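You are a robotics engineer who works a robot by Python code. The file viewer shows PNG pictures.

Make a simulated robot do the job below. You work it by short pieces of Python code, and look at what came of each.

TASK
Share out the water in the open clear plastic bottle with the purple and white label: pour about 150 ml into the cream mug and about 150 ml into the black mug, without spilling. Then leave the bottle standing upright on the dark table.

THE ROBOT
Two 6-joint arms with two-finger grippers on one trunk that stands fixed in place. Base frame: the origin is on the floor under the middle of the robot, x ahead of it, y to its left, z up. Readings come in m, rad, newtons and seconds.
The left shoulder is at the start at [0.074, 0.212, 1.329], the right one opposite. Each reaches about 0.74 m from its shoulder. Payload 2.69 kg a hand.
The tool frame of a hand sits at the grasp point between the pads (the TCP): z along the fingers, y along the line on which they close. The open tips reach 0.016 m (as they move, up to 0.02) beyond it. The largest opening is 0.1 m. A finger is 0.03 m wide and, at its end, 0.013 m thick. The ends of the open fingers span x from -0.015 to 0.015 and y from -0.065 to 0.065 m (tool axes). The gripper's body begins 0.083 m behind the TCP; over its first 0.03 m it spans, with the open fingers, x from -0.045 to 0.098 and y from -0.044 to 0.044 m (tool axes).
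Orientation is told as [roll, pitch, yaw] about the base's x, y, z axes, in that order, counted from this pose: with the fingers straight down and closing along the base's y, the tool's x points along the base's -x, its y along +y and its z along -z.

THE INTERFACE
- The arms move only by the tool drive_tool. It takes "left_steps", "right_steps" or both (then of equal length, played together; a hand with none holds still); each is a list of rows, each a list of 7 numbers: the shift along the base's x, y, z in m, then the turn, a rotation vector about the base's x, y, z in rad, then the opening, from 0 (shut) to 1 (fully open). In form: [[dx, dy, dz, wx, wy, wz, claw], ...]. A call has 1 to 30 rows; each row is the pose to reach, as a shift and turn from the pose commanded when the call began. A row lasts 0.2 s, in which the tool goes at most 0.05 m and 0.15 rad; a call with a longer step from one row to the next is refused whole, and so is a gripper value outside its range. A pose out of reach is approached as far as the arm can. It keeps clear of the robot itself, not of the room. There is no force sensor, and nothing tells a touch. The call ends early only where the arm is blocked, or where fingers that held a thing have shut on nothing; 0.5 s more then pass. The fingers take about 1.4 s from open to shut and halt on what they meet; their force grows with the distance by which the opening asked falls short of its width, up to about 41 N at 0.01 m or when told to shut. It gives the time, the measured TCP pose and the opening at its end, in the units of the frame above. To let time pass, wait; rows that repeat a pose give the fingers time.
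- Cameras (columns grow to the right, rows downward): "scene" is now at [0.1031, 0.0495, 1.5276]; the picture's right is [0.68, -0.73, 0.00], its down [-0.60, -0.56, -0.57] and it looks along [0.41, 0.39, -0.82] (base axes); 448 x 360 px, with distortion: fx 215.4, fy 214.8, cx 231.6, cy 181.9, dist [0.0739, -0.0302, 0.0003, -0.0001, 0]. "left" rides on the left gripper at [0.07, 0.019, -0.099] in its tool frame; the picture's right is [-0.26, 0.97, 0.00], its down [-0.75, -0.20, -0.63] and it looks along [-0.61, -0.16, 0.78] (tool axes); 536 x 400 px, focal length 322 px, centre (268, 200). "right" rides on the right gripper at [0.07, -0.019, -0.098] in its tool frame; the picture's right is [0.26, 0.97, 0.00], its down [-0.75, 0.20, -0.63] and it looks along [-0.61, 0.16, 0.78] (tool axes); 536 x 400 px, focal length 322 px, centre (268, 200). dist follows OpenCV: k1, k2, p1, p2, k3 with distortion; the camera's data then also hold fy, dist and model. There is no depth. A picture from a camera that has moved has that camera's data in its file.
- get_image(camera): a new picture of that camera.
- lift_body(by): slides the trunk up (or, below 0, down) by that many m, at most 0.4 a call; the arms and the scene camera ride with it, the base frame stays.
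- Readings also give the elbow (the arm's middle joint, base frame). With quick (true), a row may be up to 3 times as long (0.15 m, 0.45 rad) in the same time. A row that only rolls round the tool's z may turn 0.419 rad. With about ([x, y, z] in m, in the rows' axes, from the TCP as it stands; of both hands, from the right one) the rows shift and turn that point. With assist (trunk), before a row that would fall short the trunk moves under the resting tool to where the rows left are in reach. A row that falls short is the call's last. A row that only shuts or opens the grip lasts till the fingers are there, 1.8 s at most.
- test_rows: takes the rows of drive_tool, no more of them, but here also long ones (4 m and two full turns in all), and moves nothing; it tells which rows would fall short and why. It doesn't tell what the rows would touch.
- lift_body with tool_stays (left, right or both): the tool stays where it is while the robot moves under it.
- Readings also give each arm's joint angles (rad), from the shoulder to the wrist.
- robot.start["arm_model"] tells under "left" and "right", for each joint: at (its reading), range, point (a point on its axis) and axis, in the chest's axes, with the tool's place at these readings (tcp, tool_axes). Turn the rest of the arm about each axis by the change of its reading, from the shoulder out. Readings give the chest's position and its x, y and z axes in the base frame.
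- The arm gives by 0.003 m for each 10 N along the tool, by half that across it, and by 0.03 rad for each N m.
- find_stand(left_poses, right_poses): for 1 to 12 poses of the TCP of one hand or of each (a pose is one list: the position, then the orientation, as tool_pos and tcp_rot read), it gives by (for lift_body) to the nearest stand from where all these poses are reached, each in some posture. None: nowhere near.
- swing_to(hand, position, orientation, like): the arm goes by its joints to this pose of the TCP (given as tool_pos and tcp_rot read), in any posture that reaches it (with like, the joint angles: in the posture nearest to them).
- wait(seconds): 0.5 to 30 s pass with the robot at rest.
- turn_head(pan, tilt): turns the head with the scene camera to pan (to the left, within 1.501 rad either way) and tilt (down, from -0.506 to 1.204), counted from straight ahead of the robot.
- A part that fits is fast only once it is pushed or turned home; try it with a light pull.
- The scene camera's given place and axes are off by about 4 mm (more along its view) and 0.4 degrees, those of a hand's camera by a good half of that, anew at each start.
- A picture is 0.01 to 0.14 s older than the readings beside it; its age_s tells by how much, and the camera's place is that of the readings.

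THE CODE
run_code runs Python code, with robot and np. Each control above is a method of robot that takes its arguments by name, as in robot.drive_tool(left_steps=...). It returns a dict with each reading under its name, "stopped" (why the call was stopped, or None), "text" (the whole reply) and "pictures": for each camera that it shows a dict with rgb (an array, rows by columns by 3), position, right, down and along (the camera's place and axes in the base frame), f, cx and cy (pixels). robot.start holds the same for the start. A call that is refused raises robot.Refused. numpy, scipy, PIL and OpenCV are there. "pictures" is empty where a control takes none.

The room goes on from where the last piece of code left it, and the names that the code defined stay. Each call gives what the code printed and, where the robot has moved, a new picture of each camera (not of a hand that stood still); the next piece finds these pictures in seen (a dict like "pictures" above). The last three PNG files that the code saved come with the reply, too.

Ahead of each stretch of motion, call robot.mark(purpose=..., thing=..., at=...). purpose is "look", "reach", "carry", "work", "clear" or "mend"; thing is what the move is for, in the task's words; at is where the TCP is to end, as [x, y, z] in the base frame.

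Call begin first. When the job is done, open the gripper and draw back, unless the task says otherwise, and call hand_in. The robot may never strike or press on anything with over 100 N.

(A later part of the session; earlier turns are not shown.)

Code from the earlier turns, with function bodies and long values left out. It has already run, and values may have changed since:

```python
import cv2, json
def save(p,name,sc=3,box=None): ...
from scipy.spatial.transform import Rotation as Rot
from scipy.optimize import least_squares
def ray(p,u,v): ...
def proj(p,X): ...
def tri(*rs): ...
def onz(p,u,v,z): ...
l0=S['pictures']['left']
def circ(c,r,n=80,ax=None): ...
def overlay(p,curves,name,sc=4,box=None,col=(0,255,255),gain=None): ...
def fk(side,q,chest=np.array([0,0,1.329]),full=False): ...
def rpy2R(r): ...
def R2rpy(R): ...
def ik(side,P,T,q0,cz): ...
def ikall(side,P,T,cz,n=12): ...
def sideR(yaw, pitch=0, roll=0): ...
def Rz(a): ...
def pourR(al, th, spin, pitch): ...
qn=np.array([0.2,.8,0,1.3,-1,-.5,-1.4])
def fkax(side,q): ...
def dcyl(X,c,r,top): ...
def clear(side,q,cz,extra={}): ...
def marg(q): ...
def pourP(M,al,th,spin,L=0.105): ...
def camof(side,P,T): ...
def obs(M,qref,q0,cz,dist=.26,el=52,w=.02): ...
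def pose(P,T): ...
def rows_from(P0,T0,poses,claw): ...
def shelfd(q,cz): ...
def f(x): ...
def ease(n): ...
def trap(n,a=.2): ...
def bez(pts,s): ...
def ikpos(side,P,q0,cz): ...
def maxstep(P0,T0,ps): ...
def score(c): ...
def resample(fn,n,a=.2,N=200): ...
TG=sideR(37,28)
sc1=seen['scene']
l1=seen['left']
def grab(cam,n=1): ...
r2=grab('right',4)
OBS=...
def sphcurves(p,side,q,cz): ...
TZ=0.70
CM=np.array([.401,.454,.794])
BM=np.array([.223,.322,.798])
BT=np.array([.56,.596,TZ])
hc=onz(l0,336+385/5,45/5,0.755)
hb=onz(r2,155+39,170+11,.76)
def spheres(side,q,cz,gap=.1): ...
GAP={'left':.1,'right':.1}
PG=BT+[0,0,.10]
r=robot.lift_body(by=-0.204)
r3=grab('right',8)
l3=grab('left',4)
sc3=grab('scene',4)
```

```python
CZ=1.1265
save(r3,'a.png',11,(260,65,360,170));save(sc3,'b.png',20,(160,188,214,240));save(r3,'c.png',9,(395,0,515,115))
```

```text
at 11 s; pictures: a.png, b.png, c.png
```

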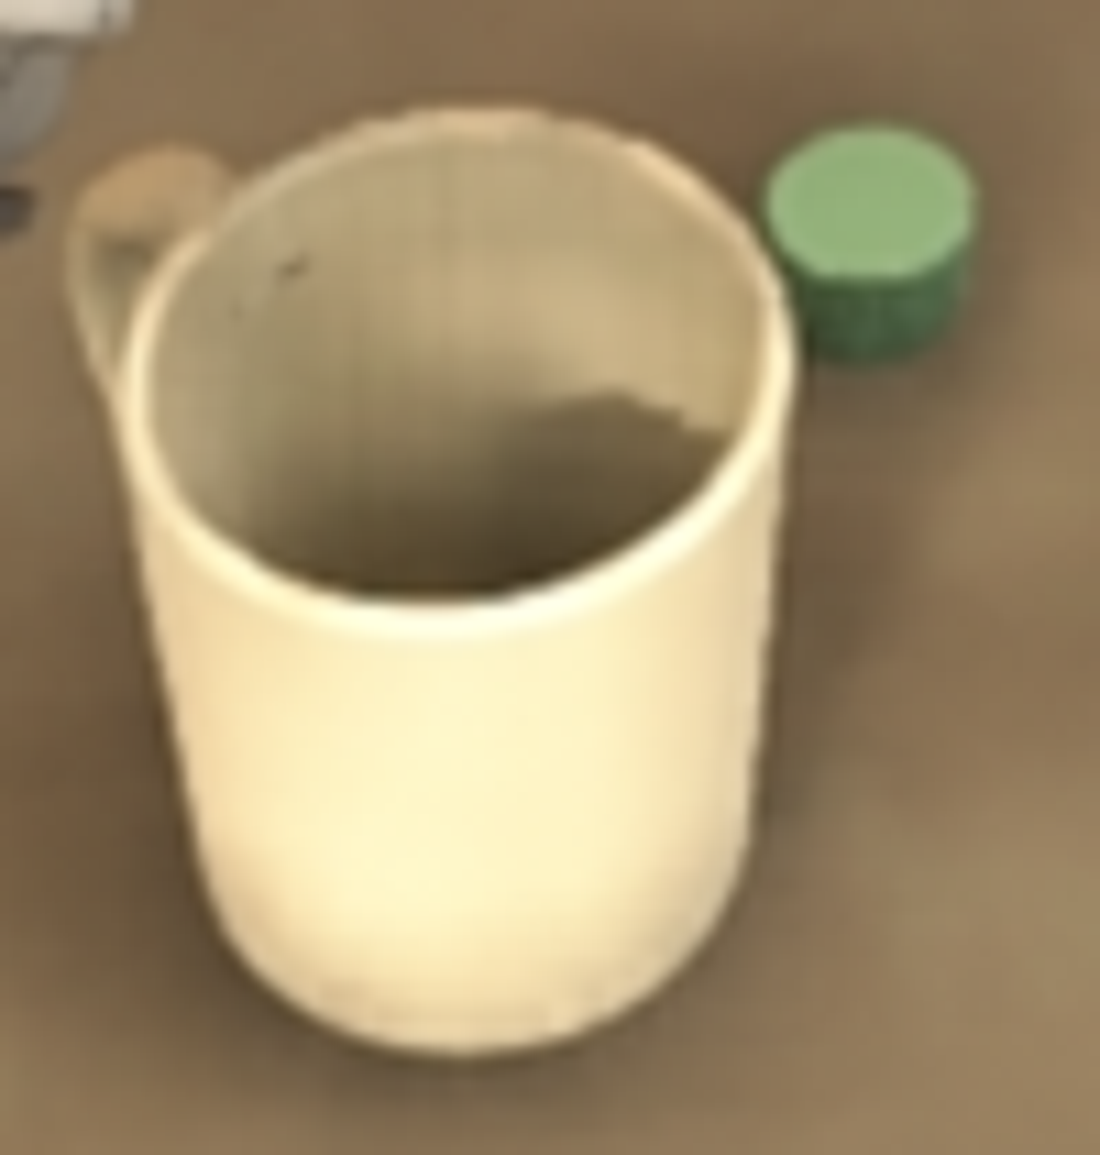

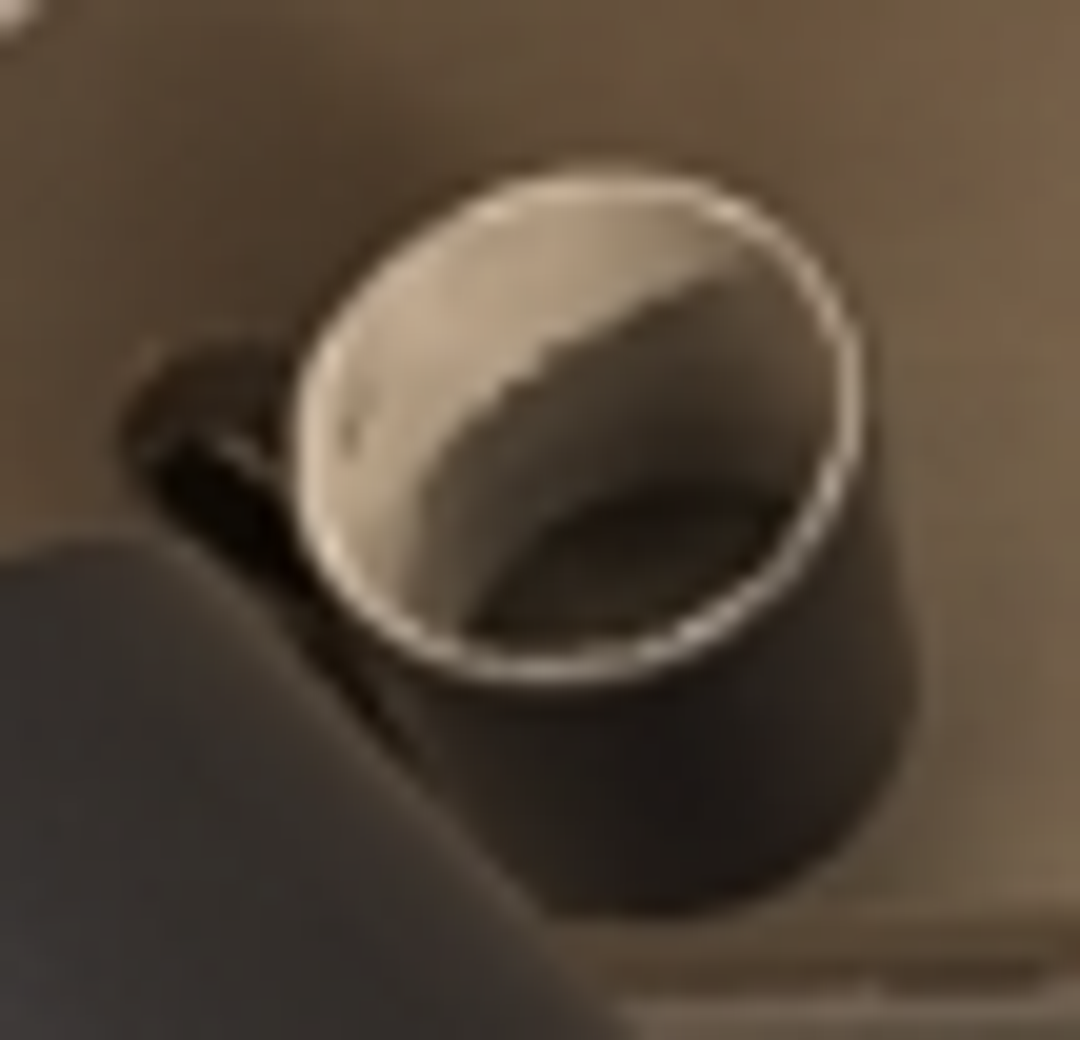

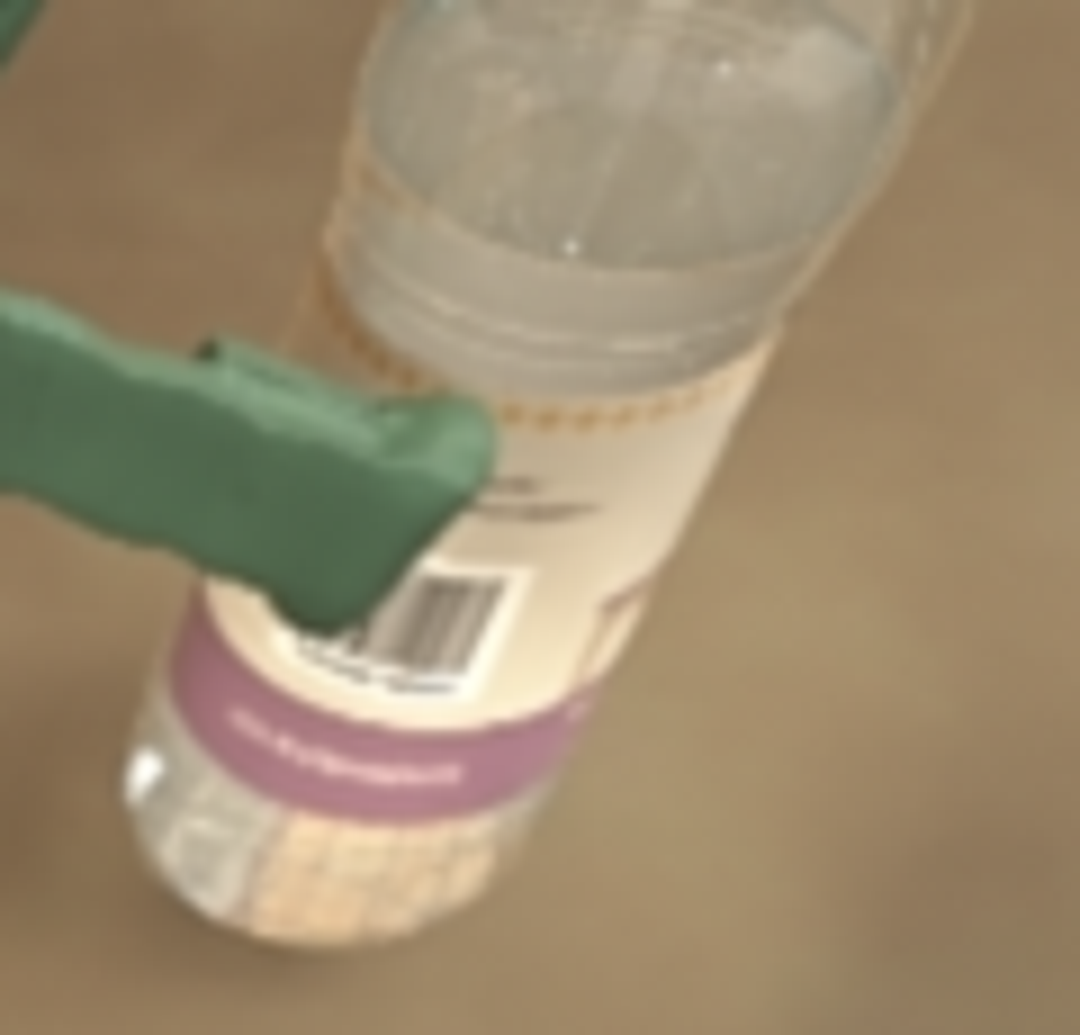

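```python
PIC={'sc1':(sc1,'scene'),'sc3':(sc3,'scene'),'l0':(l0,'left'),'l1':(l1,'left'),'l3':(l3,'left'),'r2':(r2,'right'),'r3':(r3,'right')}
def Z(x0,y0,s,pts): return np.array(pts,float)/s+[x0,y0]
# (circle, picture, points)
E=[('cap','r2',Z(265,135,10,[(607,182),(750,182),(678,121),(678,240)])),
('cap','r3',Z(260,65,11,[(767,205),(973,205),(872,128),(868,281)])),
('cap','l3',Z(0,0,2.5,[(553,881),(660,883),(606,820),(607,944)])),
('cap','l0',Z(336,0,5,[(548,295),(660,258),(620,219),(588,334)])),
('crim','r2',Z(265,135,10,[(198,410),(608,405),(408,229),(395,588),(260,278),(550,280),(255,535),(548,535)])),
('crim','r3',Z(260,65,11,[(138,395),(777,355),(480,121),(435,620),(670,177),(230,567),(690,527),(185,263)])),
('crim','l0',Z(336,0,5,[(123,430),(437,350),(320,236),(240,541),(175,300),(400,270),(160,510),(418,430)])),
('crim','sc1',Z(140,100,7,[(428,590),(557,586),(494,535),(490,640)])),
('brim','r2',Z(155,170,10,[(157,405),(548,345),(392,192),(320,563),(240,247),(500,243),(205,520),(470,497)])),
('brim','sc3',Z(160,188,20,[(307,465),(850,390),(615,186),(545,669),(730,212),(410,635),(695,633),(335,358),(490,211),(820,520)])),
('brim','sc1',Z(140,100,7,[(338,942),(483,945),(412,877),(420,1023),(465,992)])),
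('brim','r3',Z(0,0,2.5,[(412,345),(365,301),(345,417),(395,388)])),
('mouth','l1',Z(250,140,7,[(203,210),(433,207),(318,97),(315,321)])),
('mouth','r2',Z(370,65,9,[(467,190),(646,185),(557,113),(552,264)])),
('water','l0',Z(416,90,6,[(425,555),(650,395),(500,620),(510,440),(640,578)])),
('water','l1',Z(250,140,7,[(178,470),(623,440),(410,250),(400,672),(550,300),(250,610)])),
('water','l3',Z(0,0,2.5,[(476,175),(818,95),(690,1),(600,277),(540,52),(770,20),(520,248),(740,233),(795,175)])),
('water','r2',Z(370,65,9,[(252,485),(606,510),(420,366),(450,628)])),
('water','r3',Z(395,0,9,[(368,100),(893,105),(660,273),(480,228),(820,220)])),
('ltop','l3',Z(0,0,2.5,[(560,300),(650,325),(720,306),(775,265),(812,200)])),
('ltop','r3',Z(395,0,9,[(345,295),(410,362),(570,398),(680,383),(760,342)])),
('ltop','r2',Z(370,65,9,[(260,605),(330,662),(420,682),(500,662)])),
('ltop','l0',Z(416,90,6,[(388,490),(440,408),(510,365),(580,349)])),
('ptop','l3',Z(0,0,2.5,[(650,444),(710,456),(770,442),(810,411),(832,365)])),
('ptop','r3',Z(395,0,9,[(215,630),(290,700),(430,732),(520,719),(575,692)])),
('ptop','l0',Z(416,90,6,[(270,360),(310,288),(370,243),(440,226)])),
('pbot','l3',Z(0,0,2.5,[(660,469),(720,486),(775,474),(815,443),(834,400)])),
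('pbot','r3',Z(395,0,9,[(180,715),(260,796),(390,826),(490,807),(550,770)])),
('pbot','l0',Z(416,90,6,[(245,320),(285,252),(345,208),(410,192)])),
]
PT=[('red','sc1',Z(140,100,7,[(852,243)])),('red','sc3',Z(0,0,3,[(806.5,260)])),('red','l0',Z(0,0,2.5,[(966,727)])),('red','r2',Z(0,0,1,[(478.3,211)])),
('cap','sc1',Z(140,100,7,[(411,538)])),('cap','l1',Z(0,0,1,[(290.7,342.8)])),('mouth','sc3',Z(0,0,3,[(620,229)]))]
G={'cap':'cap','crim':'c','brim':'b','mouth':'B','water':'B','ltop':'B','ptop':'B','pbot':'B','red':'red'}
X0={'xy_cap':[.424,.565],'xy_c':CM[:2],'xy_b':BM[:2],'xy_B':BT[:2],'xy_red':[.647,.4],
'cap':[.715,.015],'crim':[.794,.04],'brim':[.798,.039],'mouth':[.92,.014],'water':[.834,.032],'ltop':[.81,.032],'ptop':[.75,.032],'pbot':[.735,.032],'red':[.928]}
for c_ in ('scene','left','right'): X0['m_'+c_]=np.zeros(6)
for k in PIC: X0['p_'+k]=np.zeros(6)
def corr(p,m):
    A=np.c_[p['right'],p['down'],p['along']];A2=A@Rot.from_rotvec(m[3:]).as_matrix()
    q=dict(p);q['position']=p['position']+A@m[:3];q['right'],q['down'],q['along']=A2.T;return q
def rays(p,uv):
    f=p['f'];fy=p.get('fy',f)
    if 'dist' in p: xy=cv2.undistortPoints(np.array(uv,float)[:,None],np.array([[f,0,p['cx']],[0,fy,p['cy']],[0,0,1.]]),np.array(p['dist']))[:,0]
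    else: xy=(np.array(uv)-[p['cx'],p['cy']])/[f,fy]
    return xy[:,:1]*p['right']+xy[:,1:]*p['down']+p['along']
def cres(p,uv,xy,z,rad):
    d=rays(p,uv);X=p['position']+d*((z-p['position'][2])/d[:,2:])
    v=X[:,:2]-xy;v/=np.linalg.norm(v,axis=1,keepdims=True);C=np.c_[xy+v*rad,np.full(len(v),z)]
    a=proj(p,C);t=proj(p,C+1e-4*np.c_[-v[:,1],v[:,0],0*v[:,0]])-a;t/=np.linalg.norm(t,axis=1,keepdims=True)
    e=uv-a;return e[:,0]*t[:,1]-e[:,1]*t[:,0]
def BA():
    keys=list(X0);sz=np.cumsum([0]+[len(X0[k]) for k in keys])
    un=lambda x:{k:x[a:b] for k,a,b in zip(keys,sz,sz[1:])}
    def F(x,show=False):
        X=un(x);C={k:corr(p,X['m_'+c_]+X['p_'+k]) for k,(p,c_) in PIC.items()};o=[]
        for n,k,uv in E:
            e=cres(C[k],uv,X['xy_'+G[n]],*X[n]);o.append(e/.4)
            if show: print(n,k,e.round(1))
        for n,k,uv in PT:
            e=(proj(C[k],np.r_[X['xy_'+G[n]],X[n][0]])-uv).ravel();o.append(e/.5)
            if show: print(n,k,e.round(1))
        o+=[X['m_scene']/[.004,.004,.007,.007,.007,.007]]+[X['m_'+c_]/[.0025,.0025,.004,.004,.004,.004] for c_ in ('left','right')]
        o+=[X['p_'+k]/np.array([.0007]*3+[.0015]*3) for k in PIC]
        return np.concatenate(o)
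    s=least_squares(F,np.concatenate([X0[k] for k in keys]),loss='soft_l1',x_scale=.003);F(s.x,True)
    return un(s.x)
X=BA()
for k,v in X.items(): print(k,v)
C={k:corr(p,X['m_'+c_]+X['p_'+k]) for k,(p,c_) in PIC.items()}
```

```text
cap r2 [-0.1 -0.1 -0.1 -0.1]
cap r3 [ 0.1  0.1 -0.1  0.2]
cap l3 [ 0.1  0.1 -0.1  0. ]
cap l0 [-0.   0.3 -0.3 -0.3]
crim r2 [ 0.  -0.  -0.2 -0.1 -0.4 -0.1 -0.  -0.3]
crim r3 [ 0.3  0.1 -0.4 -0.  -0.  -0.5  0.2  0.4]
crim l0 [-0.2 -0.2  0.2  0.3 -0.3  0.7  0.3 -0.3]
crim sc1 [-0.   0.   0.2 -0. ]
brim r2 [-0.1 -0.1 -0.2 -0.3  0.   0.4 -0.2  0.4]
brim sc3 [0.1 0.2 0.1 0.1 0.1 0.  0.1 0.3 0.1 0. ]
brim sc1 [ 0.2  0.2 -0.4 -0.1  0.2]
brim r3 [-0.1 -0.2  0.2 -0.5]
mouth l1 [ 1.3  0.7 -0.3 -0.1]
mouth r2 [-0.5  0.2 -1.8 -1.1]
water l0 [0.4 1.3 0.6 0.9 1.1]
water l1 [-0.2  0.  -0.2 -0.7  0.1  0.8]
water l3 [-0.8  0.   0.5 -1.7 -1.1  0.1  0.2 -1.2 -0.2]
water r2 [ 0.3 -0.2  0.3  0.3]
water r3 [ 0.4 -0.   0.2  1.3  1.3]
ltop l3 [-0.2  0.5  0.9  1.2 -0.2]
ltop r3 [-0.6 -1.2 -0.3 -0.1 -0. ]
ltop r2 [ 0.5  0.4  0.  -0.2]
ltop l0 [-0.4 -0.5 -0.4 -0.2]
ptop l3 [ 0.2  0.9 -0.  -0.5 -0.2]
ptop r3 [-0.1 -0.2  0.1  0.1  0.2]
ptop l0 [ 0.1 -0.1 -0.4  0.1]
pbot l3 [-0.   0.2 -0.3 -0.6  0.2]
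pbot r3 [ 0.2 -0.3 -0.3 -0.2 -0.3]
pbot l0 [1.3 1.  0.4 0.2]
red sc1 [-0.2  0.2]
red sc3 [ 0.2 -0.2]
red l0 [-0.  -0.1]
red r2 [ 0. -0.]
cap sc1 [-0.1 -0.5]
cap l1 [ 0.1 -0.1]
mouth sc3 [-0.1  1. ]
xy_cap [0.424  0.5651]
xy_c [0.4015 0.453 ]
xy_b [0.2206 0.3236]
xy_B [0.5606 0.5976]
xy_red [0.6462 0.4   ]
cap [0.7165 0.0151]
crim [0.794  0.0378]
brim [0.7926 0.0374]
mouth [0.9164 0.0142]
water [0.8364 0.0328]
ltop [0.8163 0.0304]
ptop [0.7569 0.0319]
pbot [0.7377 0.0319]
red [0.9283]
m_scene [-0.0008  0.0001 -0.0024 -0.0016 -0.0036 -0.0005]
m_left [ 0.0006  0.0009  0.0008 -0.0014 -0.0019  0.0039]
m_right [ 0.0004  0.0013 -0.0026 -0.0005  0.     -0.0019]
p_sc1 [ 0.     -0.     -0.      0.0002 -0.0001 -0.    ]
p_sc3 [-0.      0.     -0.     -0.0003 -0.0001 -0.    ]
p_l0 [-0.      0.0001 -0.0003  0.0003 -0.0001  0.0005]
p_l1 [ 0.0001  0.0001  0.0001  0.      0.0002 -0.0001]
p_l3 [-0.     -0.0001  0.0003 -0.0006 -0.0004  0.0001]
p_r2 [ 0.0002  0.0003  0.0009 -0.0014  0.      0.0006]
p_r3 [-0.0002 -0.0002 -0.0013  0.0013 -0.     -0.0009]
at 11 s; pictures: none, as the robot has not moved
```

```python
def fitz(obs,xy,rad=None,z0=.72):
    if rad is None:
        s=least_squares(lambda x:np.concatenate([cres(p,uv,xy,x[0],x[1]) for p,uv in obs]),[z0,.033],x_scale=.003)
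    else: s=least_squares(lambda x:np.concatenate([cres(p,uv,xy,x[0],rad) for p,uv in obs]),[z0],x_scale=.003)
    return s.x,s.fun.round(1)
print('cap bottom',fitz([(C['r3'],Z(260,65,11,[(865,362)])),(C['r2'],Z(265,135,10,[(672,276)])),(C['l0'],Z(336,0,5,[(524,275),(545,228)]))],X['xy_cap'],.0153))
cb=[(C['l0'],Z(336,0,5,[(145,408),(200,403),(250,372),(290,320),(309,260)])),(C['r2'],Z(265,135,10,[(410,467),(480,482),(330,495)]))]
print('cream floor',fitz(cb,X['xy_c']),fitz(cb,X['xy_c'],.035))
bb=[(C['sc3'],Z(160,188,20,[(468,620),(530,535),(600,497),(690,480),(780,497)])),(C['sc1'],Z(140,100,7,[(380,982),(405,955),(435,947),(465,958)]))]
print('black floor',fitz(bb,X['xy_b']),fitz(bb,X['xy_b'],.035))
def prof(xy,P,n=70): return [circ([*xy,z],r_,n) for z,r_ in P]
overlay(C['r3'],prof(X['xy_c'],[(.793,.0397),(.793,.036),(.76,.0397),(.73,.0397),(.705,.0397)]),'a.png',11,(260,65,360,170))
overlay(C['l0'],prof(X['xy_c'],[(.793,.0397),(.793,.036),(.76,.0397),(.73,.0397),(.705,.0397)]),'b.png',10,(336,15,436,120),gain=.7)
overlay(C['sc3'],prof(X['xy_b'],[(.792,.039),(.75,.039),(.703,.039)]),'c.png',20,(160,188,214,240),gain=.6)
```

```text
cap bottom (array([0.7003]), array([ 0.1,  0.4,  0. , -0.4]))
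cream floor (array([0.7014, 0.035 ]), array([ 0.2,  0.1,  0.5,  0.4, -0.5, -0.7, -0.4,  0.1])) (array([0.7014]), array([ 0.2,  0.1,  0.5,  0.4, -0.5, -0.7, -0.4,  0.1]))
black floor (array([0.7121, 0.0312]), array([-0.3, -0.2,  0.1,  0.1, -0. ,  0.3,  0.1, -0.1,  0. ])) (array([0.7031]), array([-0.1, -0.4, -0.2, -0.1,  0.1,  0.6,  0.1,  0. ,  0.5]))
at 11 s; pictures: a.png, b.png, c.png
```

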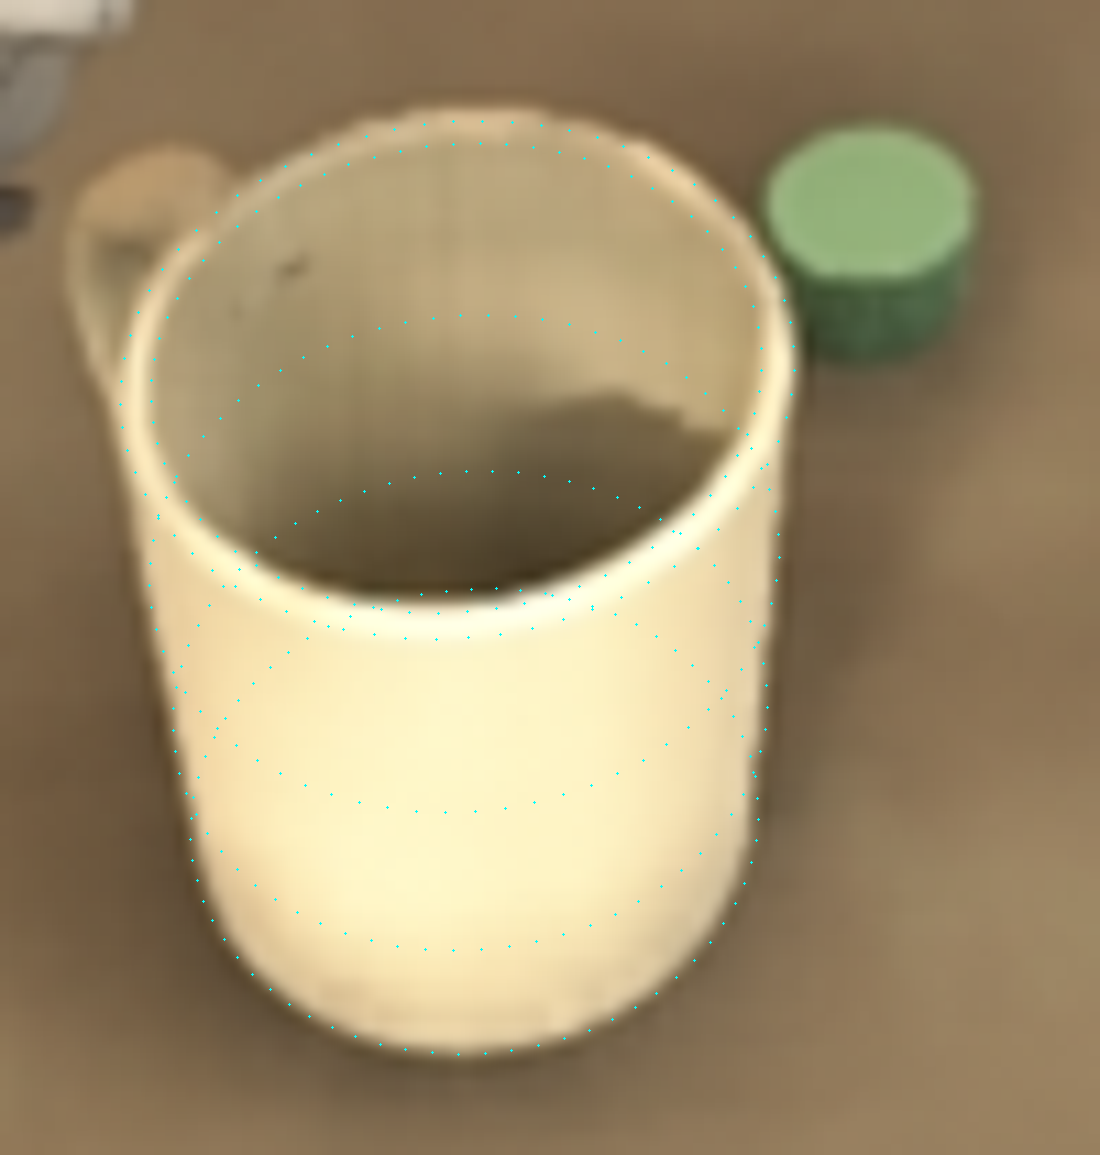

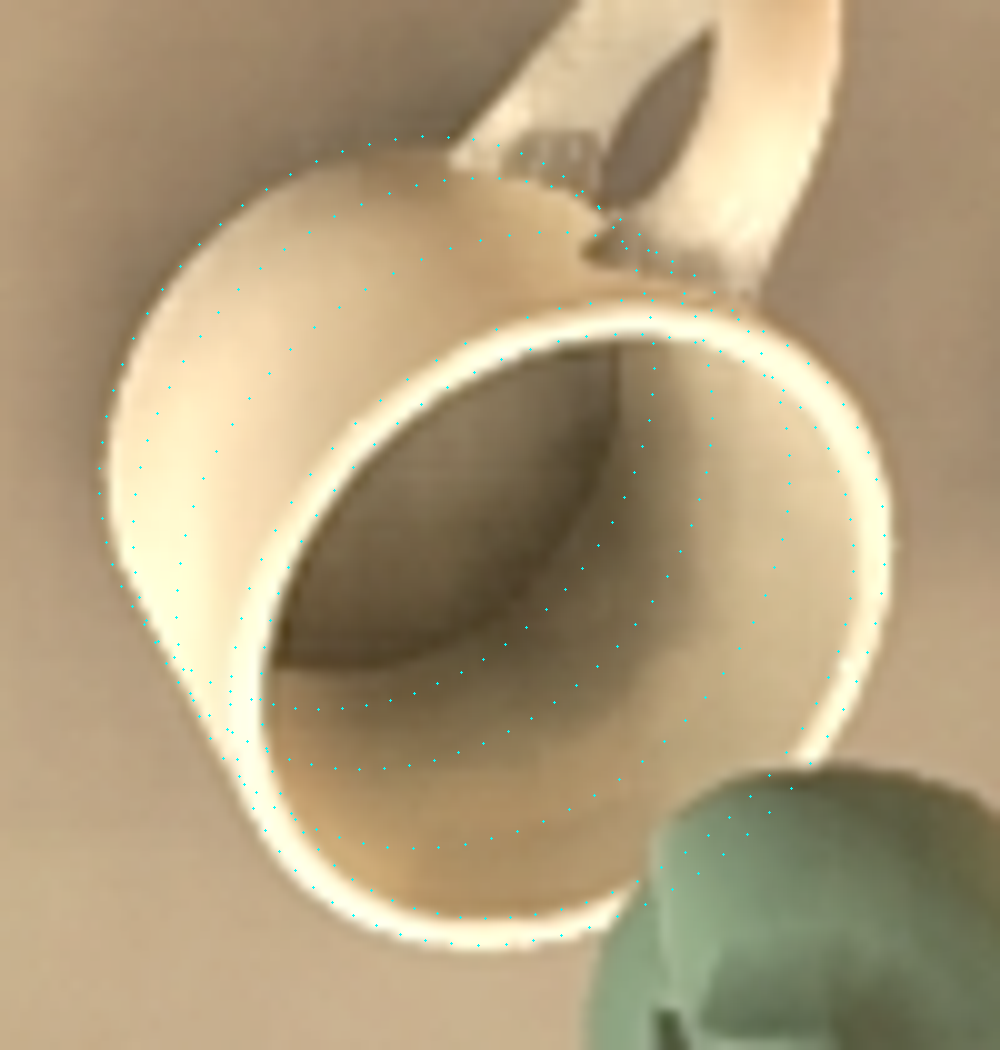

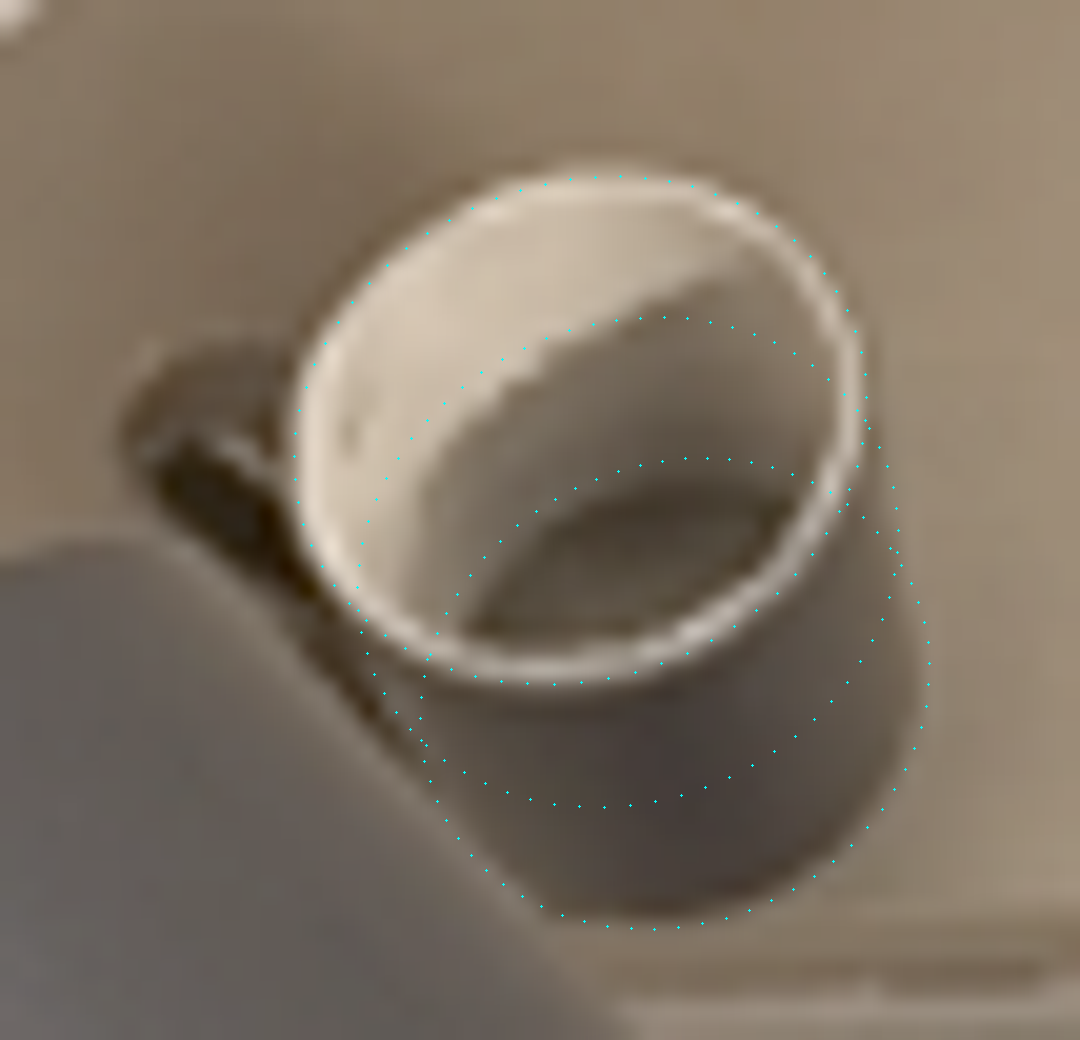

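```python
SIL={'l3L':('l3',Z(0,0,2.5,[(412,0),(421,70),(438,140),(468,190),(520,255),(548,288),(590,365),(628,428)])),
'l3R':('l3',Z(0,0,2.5,[(816,0),(822,100),(818,190),(828,300),(838,365),(845,420)])),
'r3L':('r3',Z(395,0,9,[(385,0),(352,100),(335,200),(310,280),(285,350),(192,590),(165,650),(125,770)])),
'r3R':('r3',Z(395,0,9,[(975,0),(915,130),(850,230),(785,315),(730,440),(655,575),(585,720),(535,820),(480,897),(340,948)])),
'r2':('r2',Z(370,65,9,[(425,252),(375,280),(330,330),(290,380),(618,310),(637,370),(635,440),(612,520)])),
'l0':('l0',Z(416,90,6,[(470,625),(520,665),(570,692),(620,704),(660,703),(690,720)])),
'l1':('l1',Z(250,140,7,[(148,410),(165,320),(195,275),(480,200),(560,255),(610,335),(630,430)]))}
zs=np.arange(.70,.921,.01);print('    ',(1000*(zs-.7)).round().astype(int))
np.set_printoptions(linewidth=200)
for k,(pk,uv) in SIL.items():
    p=C[pk];d=rays(p,uv);rr=[]
    for z in zs:
        Xp=p['position']+d*((z-p['position'][2])/d[:,2:]);rr.append(np.linalg.norm(Xp[:,:2]-X['xy_B'],axis=1).min())
    print(k,(1000*np.array(rr)).round(1))
save(sc3,'a.png',14,(195,68,285,150))
```

```text
[  0  10  20  30  40  50  60  70  80  90 100 110 120 130 140 150 160 170
 180 190 200 210 220]
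l3L [42.8 38.9 35.6 33.2 31.7 31.5 32.4 32.5 31.3 31.8 32.4 30.4 31.1 32.1 34.1 34.1 31.7 27.8 26.7 35.8 49.7 65.5 82. ]
l3R [33.9 33.5 33.9 33.6 32.7 32.9 33.  31.6 31.7 33.3 33.4 31.4 32.1 33.9 33.8 34.1 34.3 39.3 47.6 57.8 69.1 80.9 93.2]
r3L [ 32.6  31.8  34.4  32.6  32.5  31.6  34.7  40.9  34.8  30.8  31.2  31.6  31.5  33.8  35.3  34.5  40.3  50.5  63.   76.7  91.  105.7 120.6]
r3R [ 24.7  32.5  33.2  34.7  32.7  33.8  34.1  31.6  33.6  32.5  32.6  31.1  31.4  32.7  34.   35.6  32.7  37.   47.   60.   74.3  89.4 104.9]
r2 [136.2 127.5 118.8 110.3 101.7  93.3  85.   76.8  68.8  61.1  53.7  47.   41.   36.4  33.5  32.   30.   27.6  23.   17.9  17.3  21.9  29.3]
l0 [179.  167.3 155.6 144.  132.5 120.9 109.5  98.2  87.   76.1  65.5  55.4  46.1  38.3  33.1  31.6  30.   27.4  20.6  14.8  13.4  21.5  33.5]
l1 [63.7 60.5 57.3 54.2 51.2 48.4 45.7 43.1 40.8 38.8 37.  35.6 34.6 34.  33.8 33.6 31.9 28.  23.8 20.2 17.4 15.9 16.1]
at 11 s; pictures: a.png
```

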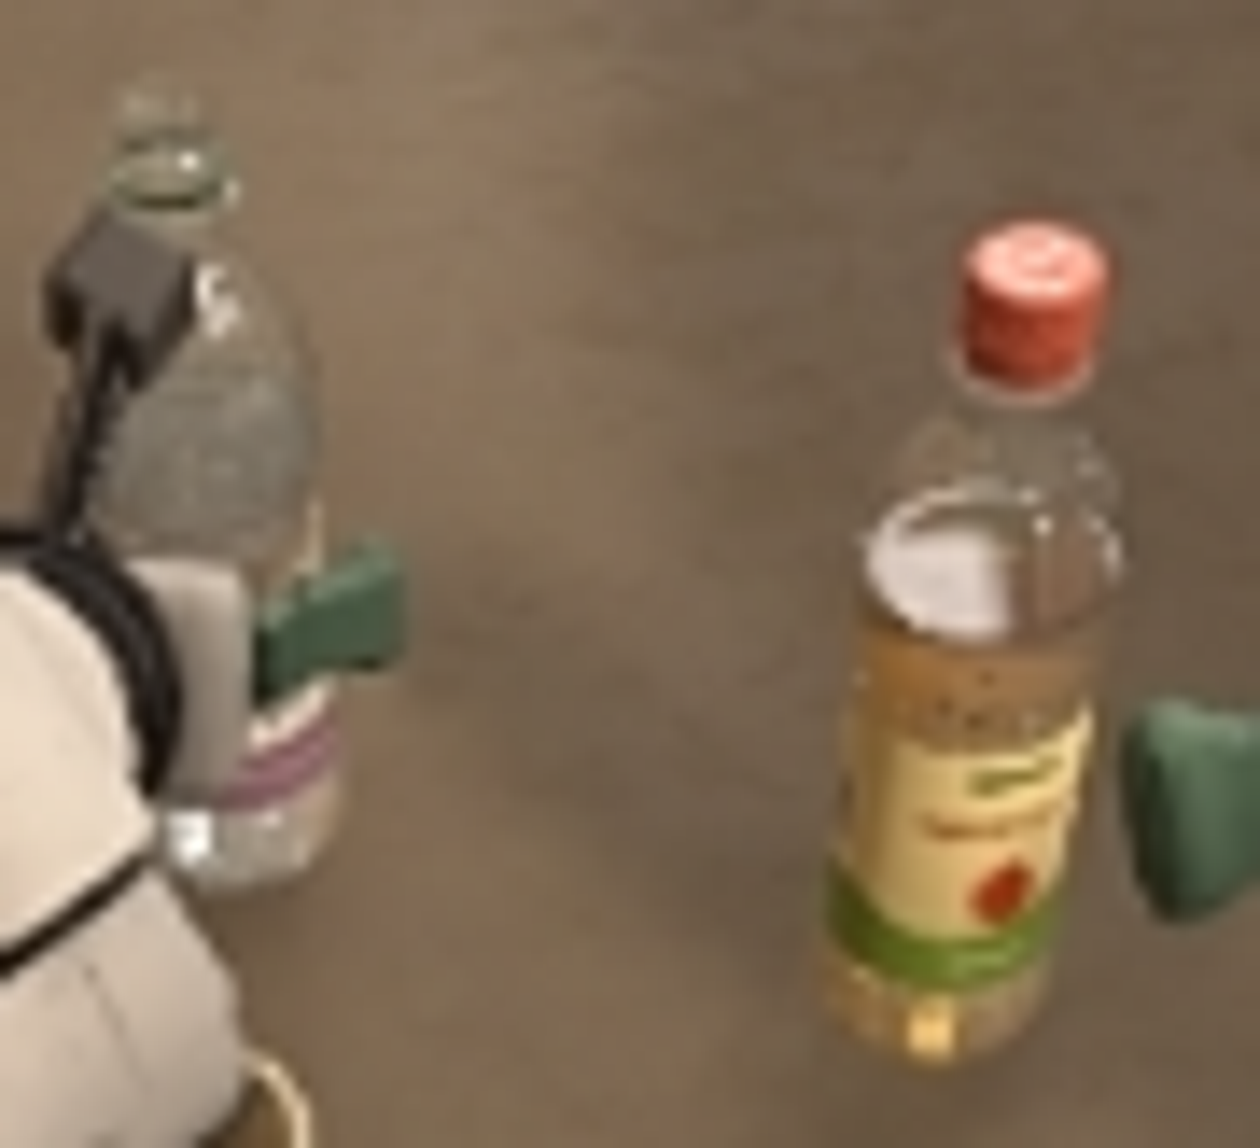

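```python
CM=np.r_[X['xy_c'],.7945];BM=np.r_[X['xy_b'],.7935];BT=np.r_[X['xy_B'],.70]
OB={'cream':(CM,.040,.795),'chandle':(hc*.82+CM*.18,.014,.783),'black':(BM,.040,.794),'bhandle':(hb*.8+BM*.2,.014,.783),'yellow':(np.array([.647,.40]),.035,.93)}
ph=np.array([0,5,12,30,38,116,125,135,150,160,170,180,190,195,217])/1000;pr=np.array([25,30,32.5,32.8,31.8,31.2,32,33.2,33,31,27.5,21.5,15,13,13])/1000
pin=pr-.0005;pin[-2:]=.011;H=.217
hh=np.linspace(.002,H,431);rr_=np.interp(hh,ph,pin)
def vol(th,head=0):
    t=np.radians(th);lev=H*np.cos(t)-.011*np.sin(t)+head
    x=np.clip((lev-hh*np.cos(t))/np.sin(t)/rr_,-1,1)
    return (rr_**2*(np.arccos(-x)+x*np.sqrt(1-x*x))).sum()*(hh[1]-hh[0])*1e6
def vup(h): return (np.pi*rr_[hh<h]**2).sum()*(hh[1]-hh[0])*1e6
print('V0',vup(.136),'full',vup(1))
for th in range(62,92,2): print(th,round(vol(th)),round(vol(th,.003)),round(vol(th,.007)))
pitch=28;GH=.097;L=H-GH
def bottle_cl(mouth,ax):
    pts=np.vstack([circ(mouth-ax*(H-h),np.interp(h,ph,pr)+(.004 if .193<h<.202 else 0),16,ax) for h in np.r_[np.arange(0,.19,.015),.197,H]])
    o={k:round(float(min(dcyl(p,*v) for p in pts)),3) for k,v in OB.items()};o['table']=round(float(pts[:,2].min()-TZ),3);return o
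def pourP(M,al,th,spin):
    T,ax=pourR(al,th,spin,pitch);a=np.radians(al);d=np.array([np.cos(a),np.sin(a),0])
    up=np.interp(th,[0,30,58,68,78,90],[.20,.14,.075,.058,.046,.04]);back=np.interp(th,[0,30,58,68,90],[.13,.07,.014,.012,.012])
    return M+[0,0,up]-d*back-ax*L,T,ax
GAP['left']=.063
for nm,M,als,ths in (('cream',CM,(-85,-78,-70),(82,76,68,58,45,30)),('black',BM,(-95,-88,-80),(88,82,76,68,58))):
  for al in als:
    for spin in (0,8,15):
        q=np.array([-.5,.7,0,1.6,-1.5,-.6,-2]);qs=[];cl={};em=0
        for th in ths:
          P,T,ax=pourP(M,al,th,spin);q,e=ik('left',P,T,q,CZ);qs.append(q);em=max(em,e)
          for k,v in list(clear('left',q,CZ).items())+[('B'+k,(v,'')) for k,v in bottle_cl(P+ax*L,ax).items()]:
              if v[0]<cl.get(k,(.035,))[0]: cl[k]=v+(th,)
        qs=np.array(qs)
        print(nm,al,spin,'e %.3f marg %.2f'%(em,min(map(marg,qs))),'q6',qs[:,5].max().round(2),'q5',qs[[0,-1],4].round(2),cl)
```

```text
V0 410.3587870378628 full 554.3312650476349
62 532 540 549
64 526 535 546
66 519 529 541
68 510 522 536
70 501 514 530
72 488 504 522
74 473 491 512
76 453 474 499
78 425 451 481
80 388 418 456
82 343 376 419
84 295 330 376
86 246 281 328
88 197 232 279
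90 150 183 230
cream -85 0 e 0.003 marg 0.72 q6 -0.11 q5 [-1.71 -0.73] {'cream': (0.01, 'cam', 82), 'chandle': (0.006, 'fing', 58), 'Bcream': (0.014, '', 68), 'Btable': (0.029, '', 45), 'wall': (0.009, 'upper', 30)}
cream -85 8 e 0.000 marg 0.71 q6 0.05 q5 [-1.42 -0.57] {'cream': (0.018, 'cam', 82), 'chandle': (0.013, 'fing', 58), 'wall': (0.003, 'upper', 30), 'Bcream': (0.014, '', 68), 'Btable': (0.029, '', 45)}
cream -85 15 e 0.010 marg 0.00 q6 -0.14 q5 [-0.98  0.42] {'cream': (0.025, 'cam', 82), 'chandle': (0.019, 'fing', 58), 'Bcream': (0.014, '', 68), 'wall': (-0.006, 'upper', 30), 'Btable': (0.029, '', 45)}
cream -78 0 e 0.000 marg 0.67 q6 -0.31 q5 [-1.47 -0.57] {'cream': (0.01, 'cam', 82), 'chandle': (0.001, 'fing', 58), 'Bcream': (0.014, '', 68), 'Bchandle': (0.029, '', 68), 'Btable': (0.029, '', 45), 'wall': (0.017, 'upper', 30)}
cream -78 8 e 0.000 marg 0.46 q6 -0.2 q5 [-1.16 -0.35] {'cream': (0.018, 'cam', 82), 'chandle': (0.009, 'fing', 58), 'Bcream': (0.014, '', 68), 'Bchandle': (0.029, '', 68), 'Btable': (0.029, '', 45), 'wall': (0.006, 'upper', 30)}
cream -78 15 e 0.000 marg 0.09 q6 -0.17 q5 [-0.81  0.1 ] {'cream': (0.025, 'cam', 82), 'chandle': (0.016, 'fing', 58), 'Bcream': (0.014, '', 68), 'Bchandle': (0.029, '', 68), 'Btable': (0.029, '', 45), 'wall': (-0.003, 'upper', 30)}
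cream -70 0 e 0.000 marg 0.59 q6 -0.54 q5 [-1.3 -0.5] {'cream': (0.01, 'cam', 82), 'chandle': (-0.002, 'fing', 58), 'bhandle': (0.003, 'fore', 58), 'Bcream': (0.015, '', 68), 'Bchandle': (0.023, '', 68), 'black': (0.027, 'fore', 58), 'Btable': (0.029, '', 45), 'wall': (0.029, 'fore', 30)}
cream -70 8 e 0.000 marg 0.27 q6 -0.42 q5 [-1.02 -0.37] {'cream': (0.018, 'cam', 82), 'chandle': (0.006, 'fing', 58), 'bhandle': (0.012, 'fore', 76), 'Bcream': (0.015, '', 68), 'Bchandle': (0.023, '', 68), 'black': (0.033, 'fore', 68), 'Btable': (0.029, '', 45), 'wall': (0.012, 'fore', 30)}
cream -70 15 e 0.001 marg 0.00 q6 -0.31 q5 [-0.77 -0.22] {'cream': (0.025, 'cam', 82), 'chandle': (0.01, 'fing', 58), 'bhandle': (0.021, 'fore', 82), 'Bcream': (0.015, '', 68), 'Bchandle': (0.023, '', 68), 'Btable': (0.029, '', 45), 'wall': (0.0, 'fore', 30)}
black -95 0 e 0.000 marg 0.20 q6 -0.51 q5 [-2.05 -1.94] {'black': (0.008, 'cam', 88), 'bhandle': (-0.004, 'fing', 58), 'Bblack': (0.015, '', 68), 'Bbhandle': (0.02, '', 68), 'Btable': (0.032, '', 58)}
black -95 8 e 0.000 marg 0.16 q6 -0.43 q5 [-1.89 -1.83] {'black': (0.016, 'cam', 88), 'bhandle': (0.004, 'fing', 58), 'Bblack': (0.015, '', 68), 'Bbhandle': (0.02, '', 68), 'Btable': (0.032, '', 58)}
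black -95 15 e 0.000 marg 0.13 q6 -0.37 q5 [-1.7  -1.72] {'black': (0.022, 'cam', 88), 'bhandle': (0.006, 'fing', 58), 'Bblack': (0.015, '', 68), 'Bbhandle': (0.02, '', 68), 'wall': (0.032, 'fore', 58), 'Btable': (0.032, '', 58)}
black -88 0 e 0.000 marg 0.18 q6 -0.53 q5 [-1.97 -1.82] {'black': (0.008, 'cam', 88), 'bhandle': (-0.002, 'fing', 58), 'Bblack': (0.014, '', 68), 'Bbhandle': (0.016, '', 76), 'Btable': (0.033, '', 58)}
black -88 8 e 0.000 marg 0.14 q6 -0.45 q5 [-1.8  -1.68] {'black': (0.016, 'cam', 88), 'bhandle': (-0.0, 'fing', 58), 'Bblack': (0.014, '', 68), 'Bbhandle': (0.016, '', 76), 'Btable': (0.033, '', 58)}
black -88 15 e 0.000 marg 0.11 q6 -0.38 q5 [-1.59 -1.52] {'black': (0.022, 'cam', 88), 'bhandle': (0.003, 'fing', 58), 'Bblack': (0.014, '', 68), 'Bbhandle': (0.016, '', 76), 'Btable': (0.033, '', 58)}
black -80 0 e 0.000 marg 0.17 q6 -0.56 q5 [-1.9  -1.71] {'black': (0.008, 'cam', 88), 'bhandle': (-0.006, 'fing', 58), 'Bblack': (0.014, '', 68), 'Bbhandle': (0.012, '', 68), 'Btable': (0.032, '', 58)}
black -80 8 e 0.000 marg 0.13 q6 -0.48 q5 [-1.72 -1.53] {'black': (0.016, 'cam', 88), 'bhandle': (-0.003, 'fing', 58), 'Bblack': (0.014, '', 68), 'Bbhandle': (0.012, '', 68), 'Btable': (0.032, '', 58)}
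black -80 15 e 0.000 marg 0.10 q6 -0.41 q5 [-1.51 -1.32] {'black': (0.022, 'cam', 88), 'bhandle': (0.001, 'fing', 58), 'Bblack': (0.014, '', 68), 'Bbhandle': (0.012, '', 68), 'Btable': (0.032, '', 58)}
at 11 s; pictures: none, as the robot has not moved
```

```python
from scipy.spatial.transform import Slerp
def slerp(A,B,s): return Rot.from_rotvec(Rot.from_matrix(B@A.T).as_rotvec()*s).as_matrix()@A
GAP['left']=.1
P0=np.array(r['left_tool_pos']);T0=TG
YG=35;TG2=sideR(YG,28);h=np.array([np.cos(np.radians(YG)),np.sin(np.radians(YG)),0])
PG=BT+[0,0,GH]+h*.002
ps=[(P0+(PG-P0)*s,slerp(T0,TG2,s)) for s in ease(6)]
q=np.array(r['left_joint angles'])
for P,T in ps:
    q,e=ik('left',P,T,q,CZ);print(q.round(2),{k:v for k,v in clear('left',q,CZ).items() if v[0]<.06})
rows=rows_from(P0,T0,ps,1);t=robot.test_rows(left_steps=rows)['text'];print(t)
if t.startswith('every'):
    robot.mark(purpose='reach',thing='the open bottle with the purple and white label',at=[float(x) for x in PG])
    r=robot.drive_tool(left_steps=rows);print(r['text'])
    l4=corr(grab('left',3),X['m_left'])
    overlay(l4,prof(X['xy_B'],[X[k] for k in ('water','ltop','ptop')]),'a.png',2.5)
```

```text
[ 0.12  0.67  0.    1.46 -0.14 -0.78 -2.19] {'cream': (0.051, 'hand'), 'black': (0.056, 'fore'), 'bhandle': (0.059, 'fore')}
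[ 0.16  0.66  0.    1.36 -0.13 -0.72 -2.21] {'cream': (0.045, 'hand'), 'black': (0.055, 'fore'), 'bhandle': (0.059, 'fore')}
[ 0.23  0.65  0.    1.22 -0.13 -0.63 -2.23] {'cream': (0.04, 'hand'), 'black': (0.054, 'fore')}
[ 0.3   0.64  0.    1.06 -0.14 -0.53 -2.25] {'cream': (0.034, 'fore'), 'chandle': (0.058, 'fore'), 'black': (0.056, 'fore')}
[ 0.36  0.63  0.    0.92 -0.14 -0.44 -2.27] {'cream': (0.026, 'fore'), 'chandle': (0.053, 'fore')}
[ 0.39  0.63  0.    0.85 -0.15 -0.4  -2.27] {'cream': (0.023, 'fore'), 'chandle': (0.052, 'fore')}
every row is in reach
clock: 12.6
left_tool_pos: [0.5621, 0.5982, 0.7955]
left_tcp_rot: [0.006, 1.082, -2.525]
left_finger_gap: 0.1
left_joint angles: [0.387, 0.63, 0.0, 0.867, -0.143, -0.41, -2.269]
left_elbow: [0.2093, 0.3714, 0.9264]
right_tool_pos: [0.4766, 0.2239, 1.0073]
right_tcp_rot: [-0.688, 0.985, -1.907]
right_finger_gap: 0.1
right_joint angles: [1.477, -0.25, 0.0, 0.536, 1.314, -1.538, 2.307]
right_elbow: [0.3361, -0.0607, 1.1022]
left joints allow a turn about the tool's z of: [0.698, -5.236]
trunk travel left (down, up): [-0.683, 0.257]
chest position: [-0.0002, 0.0004, 1.1253]
chest axes: [[1.0, 0.0, -0.0004], [0.0, 1.0, -0.0004], [0.0004, 0.0004, 1.0]]
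head pan, tilt: [0.75, 0.969]
at 13 s; pictures: scene, left, a.png
```

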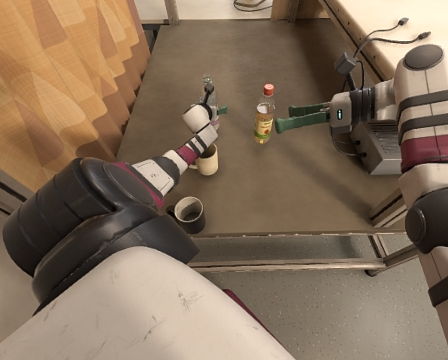

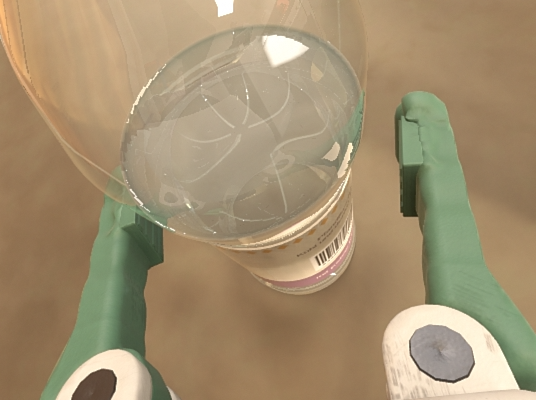

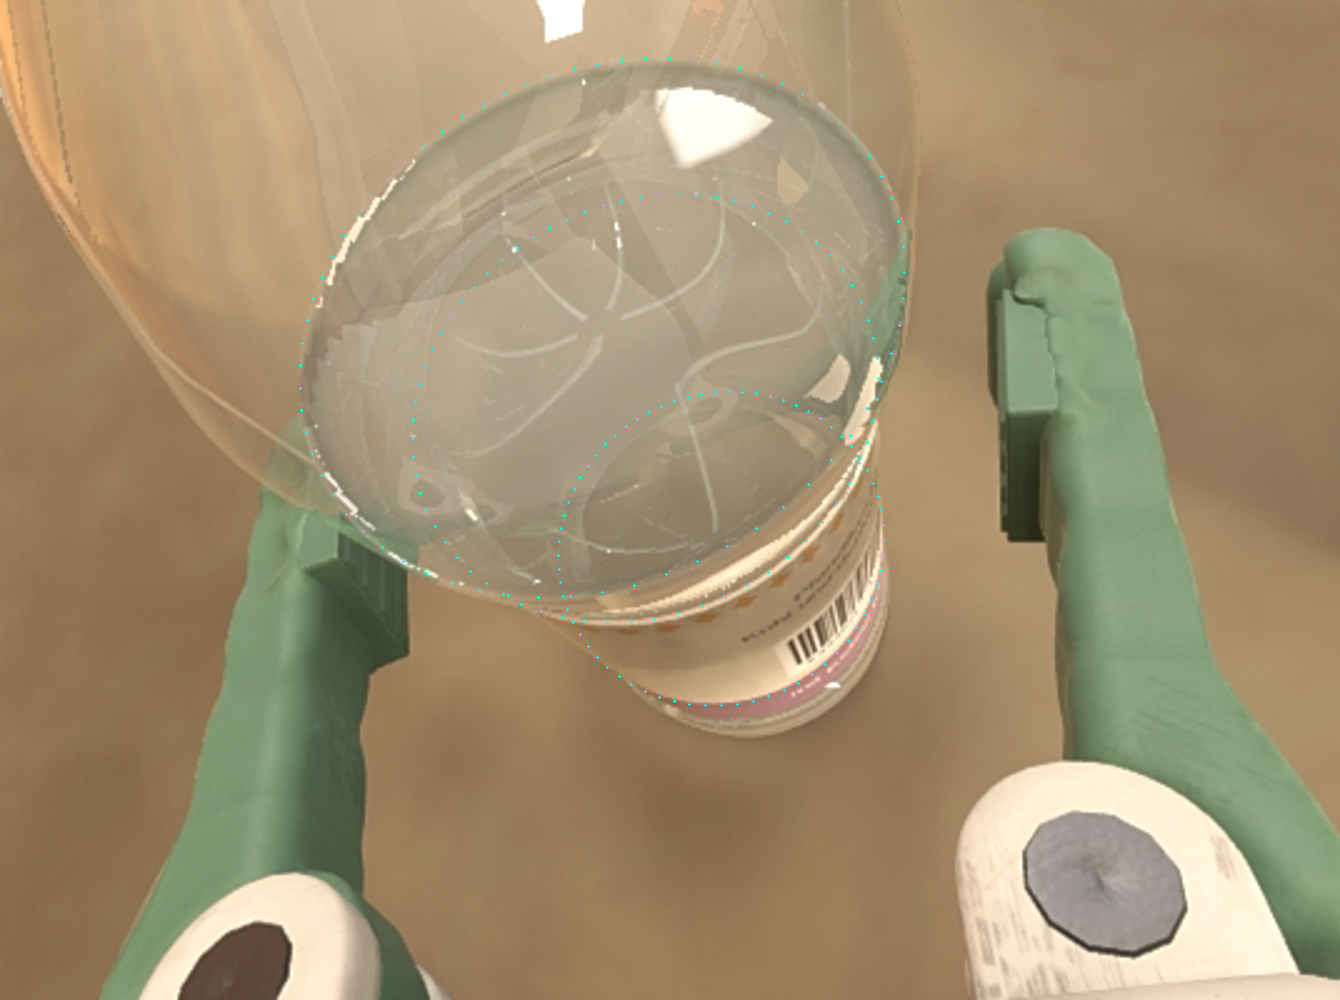

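```python
CL=0.55
r=robot.drive_tool(left_steps=[[0,0,0,0,0,0,CL]]);print(r['text'])
l5=corr(grab('left',3),X['m_left']);rG=r
overlay(l5,prof(X['xy_B'],[X[k] for k in ('water','ltop','ptop')]),'a.png',2.5)
```

```text
clock: 14.0
left_tool_pos: [0.5619, 0.5978, 0.7962]
left_tcp_rot: [0.006, 1.082, -2.525]
left_finger_gap: 0.0583
left_joint angles: [0.386, 0.63, 0.0, 0.873, -0.14, -0.414, -2.272]
left_elbow: [0.2052, 0.3723, 0.9259]
right_tool_pos: [0.4762, 0.2236, 1.0075]
right_tcp_rot: [-0.688, 0.985, -1.907]
right_finger_gap: 0.1
right_joint angles: [1.477, -0.25, 0.0, 0.536, 1.314, -1.538, 2.307]
right_elbow: [0.3361, -0.0607, 1.1022]
left joints allow a turn about the tool's z of: [0.698, -5.236]
trunk travel left (down, up): [-0.683, 0.257]
chest position: [-0.0005, 0.0001, 1.1253]
chest axes: [[1.0, 0.0, 0.0], [0.0, 1.0, -0.0001], [0.0, 0.0001, 1.0]]
head pan, tilt: [0.75, 0.969]
at 14 s; pictures: scene, left, a.png
```

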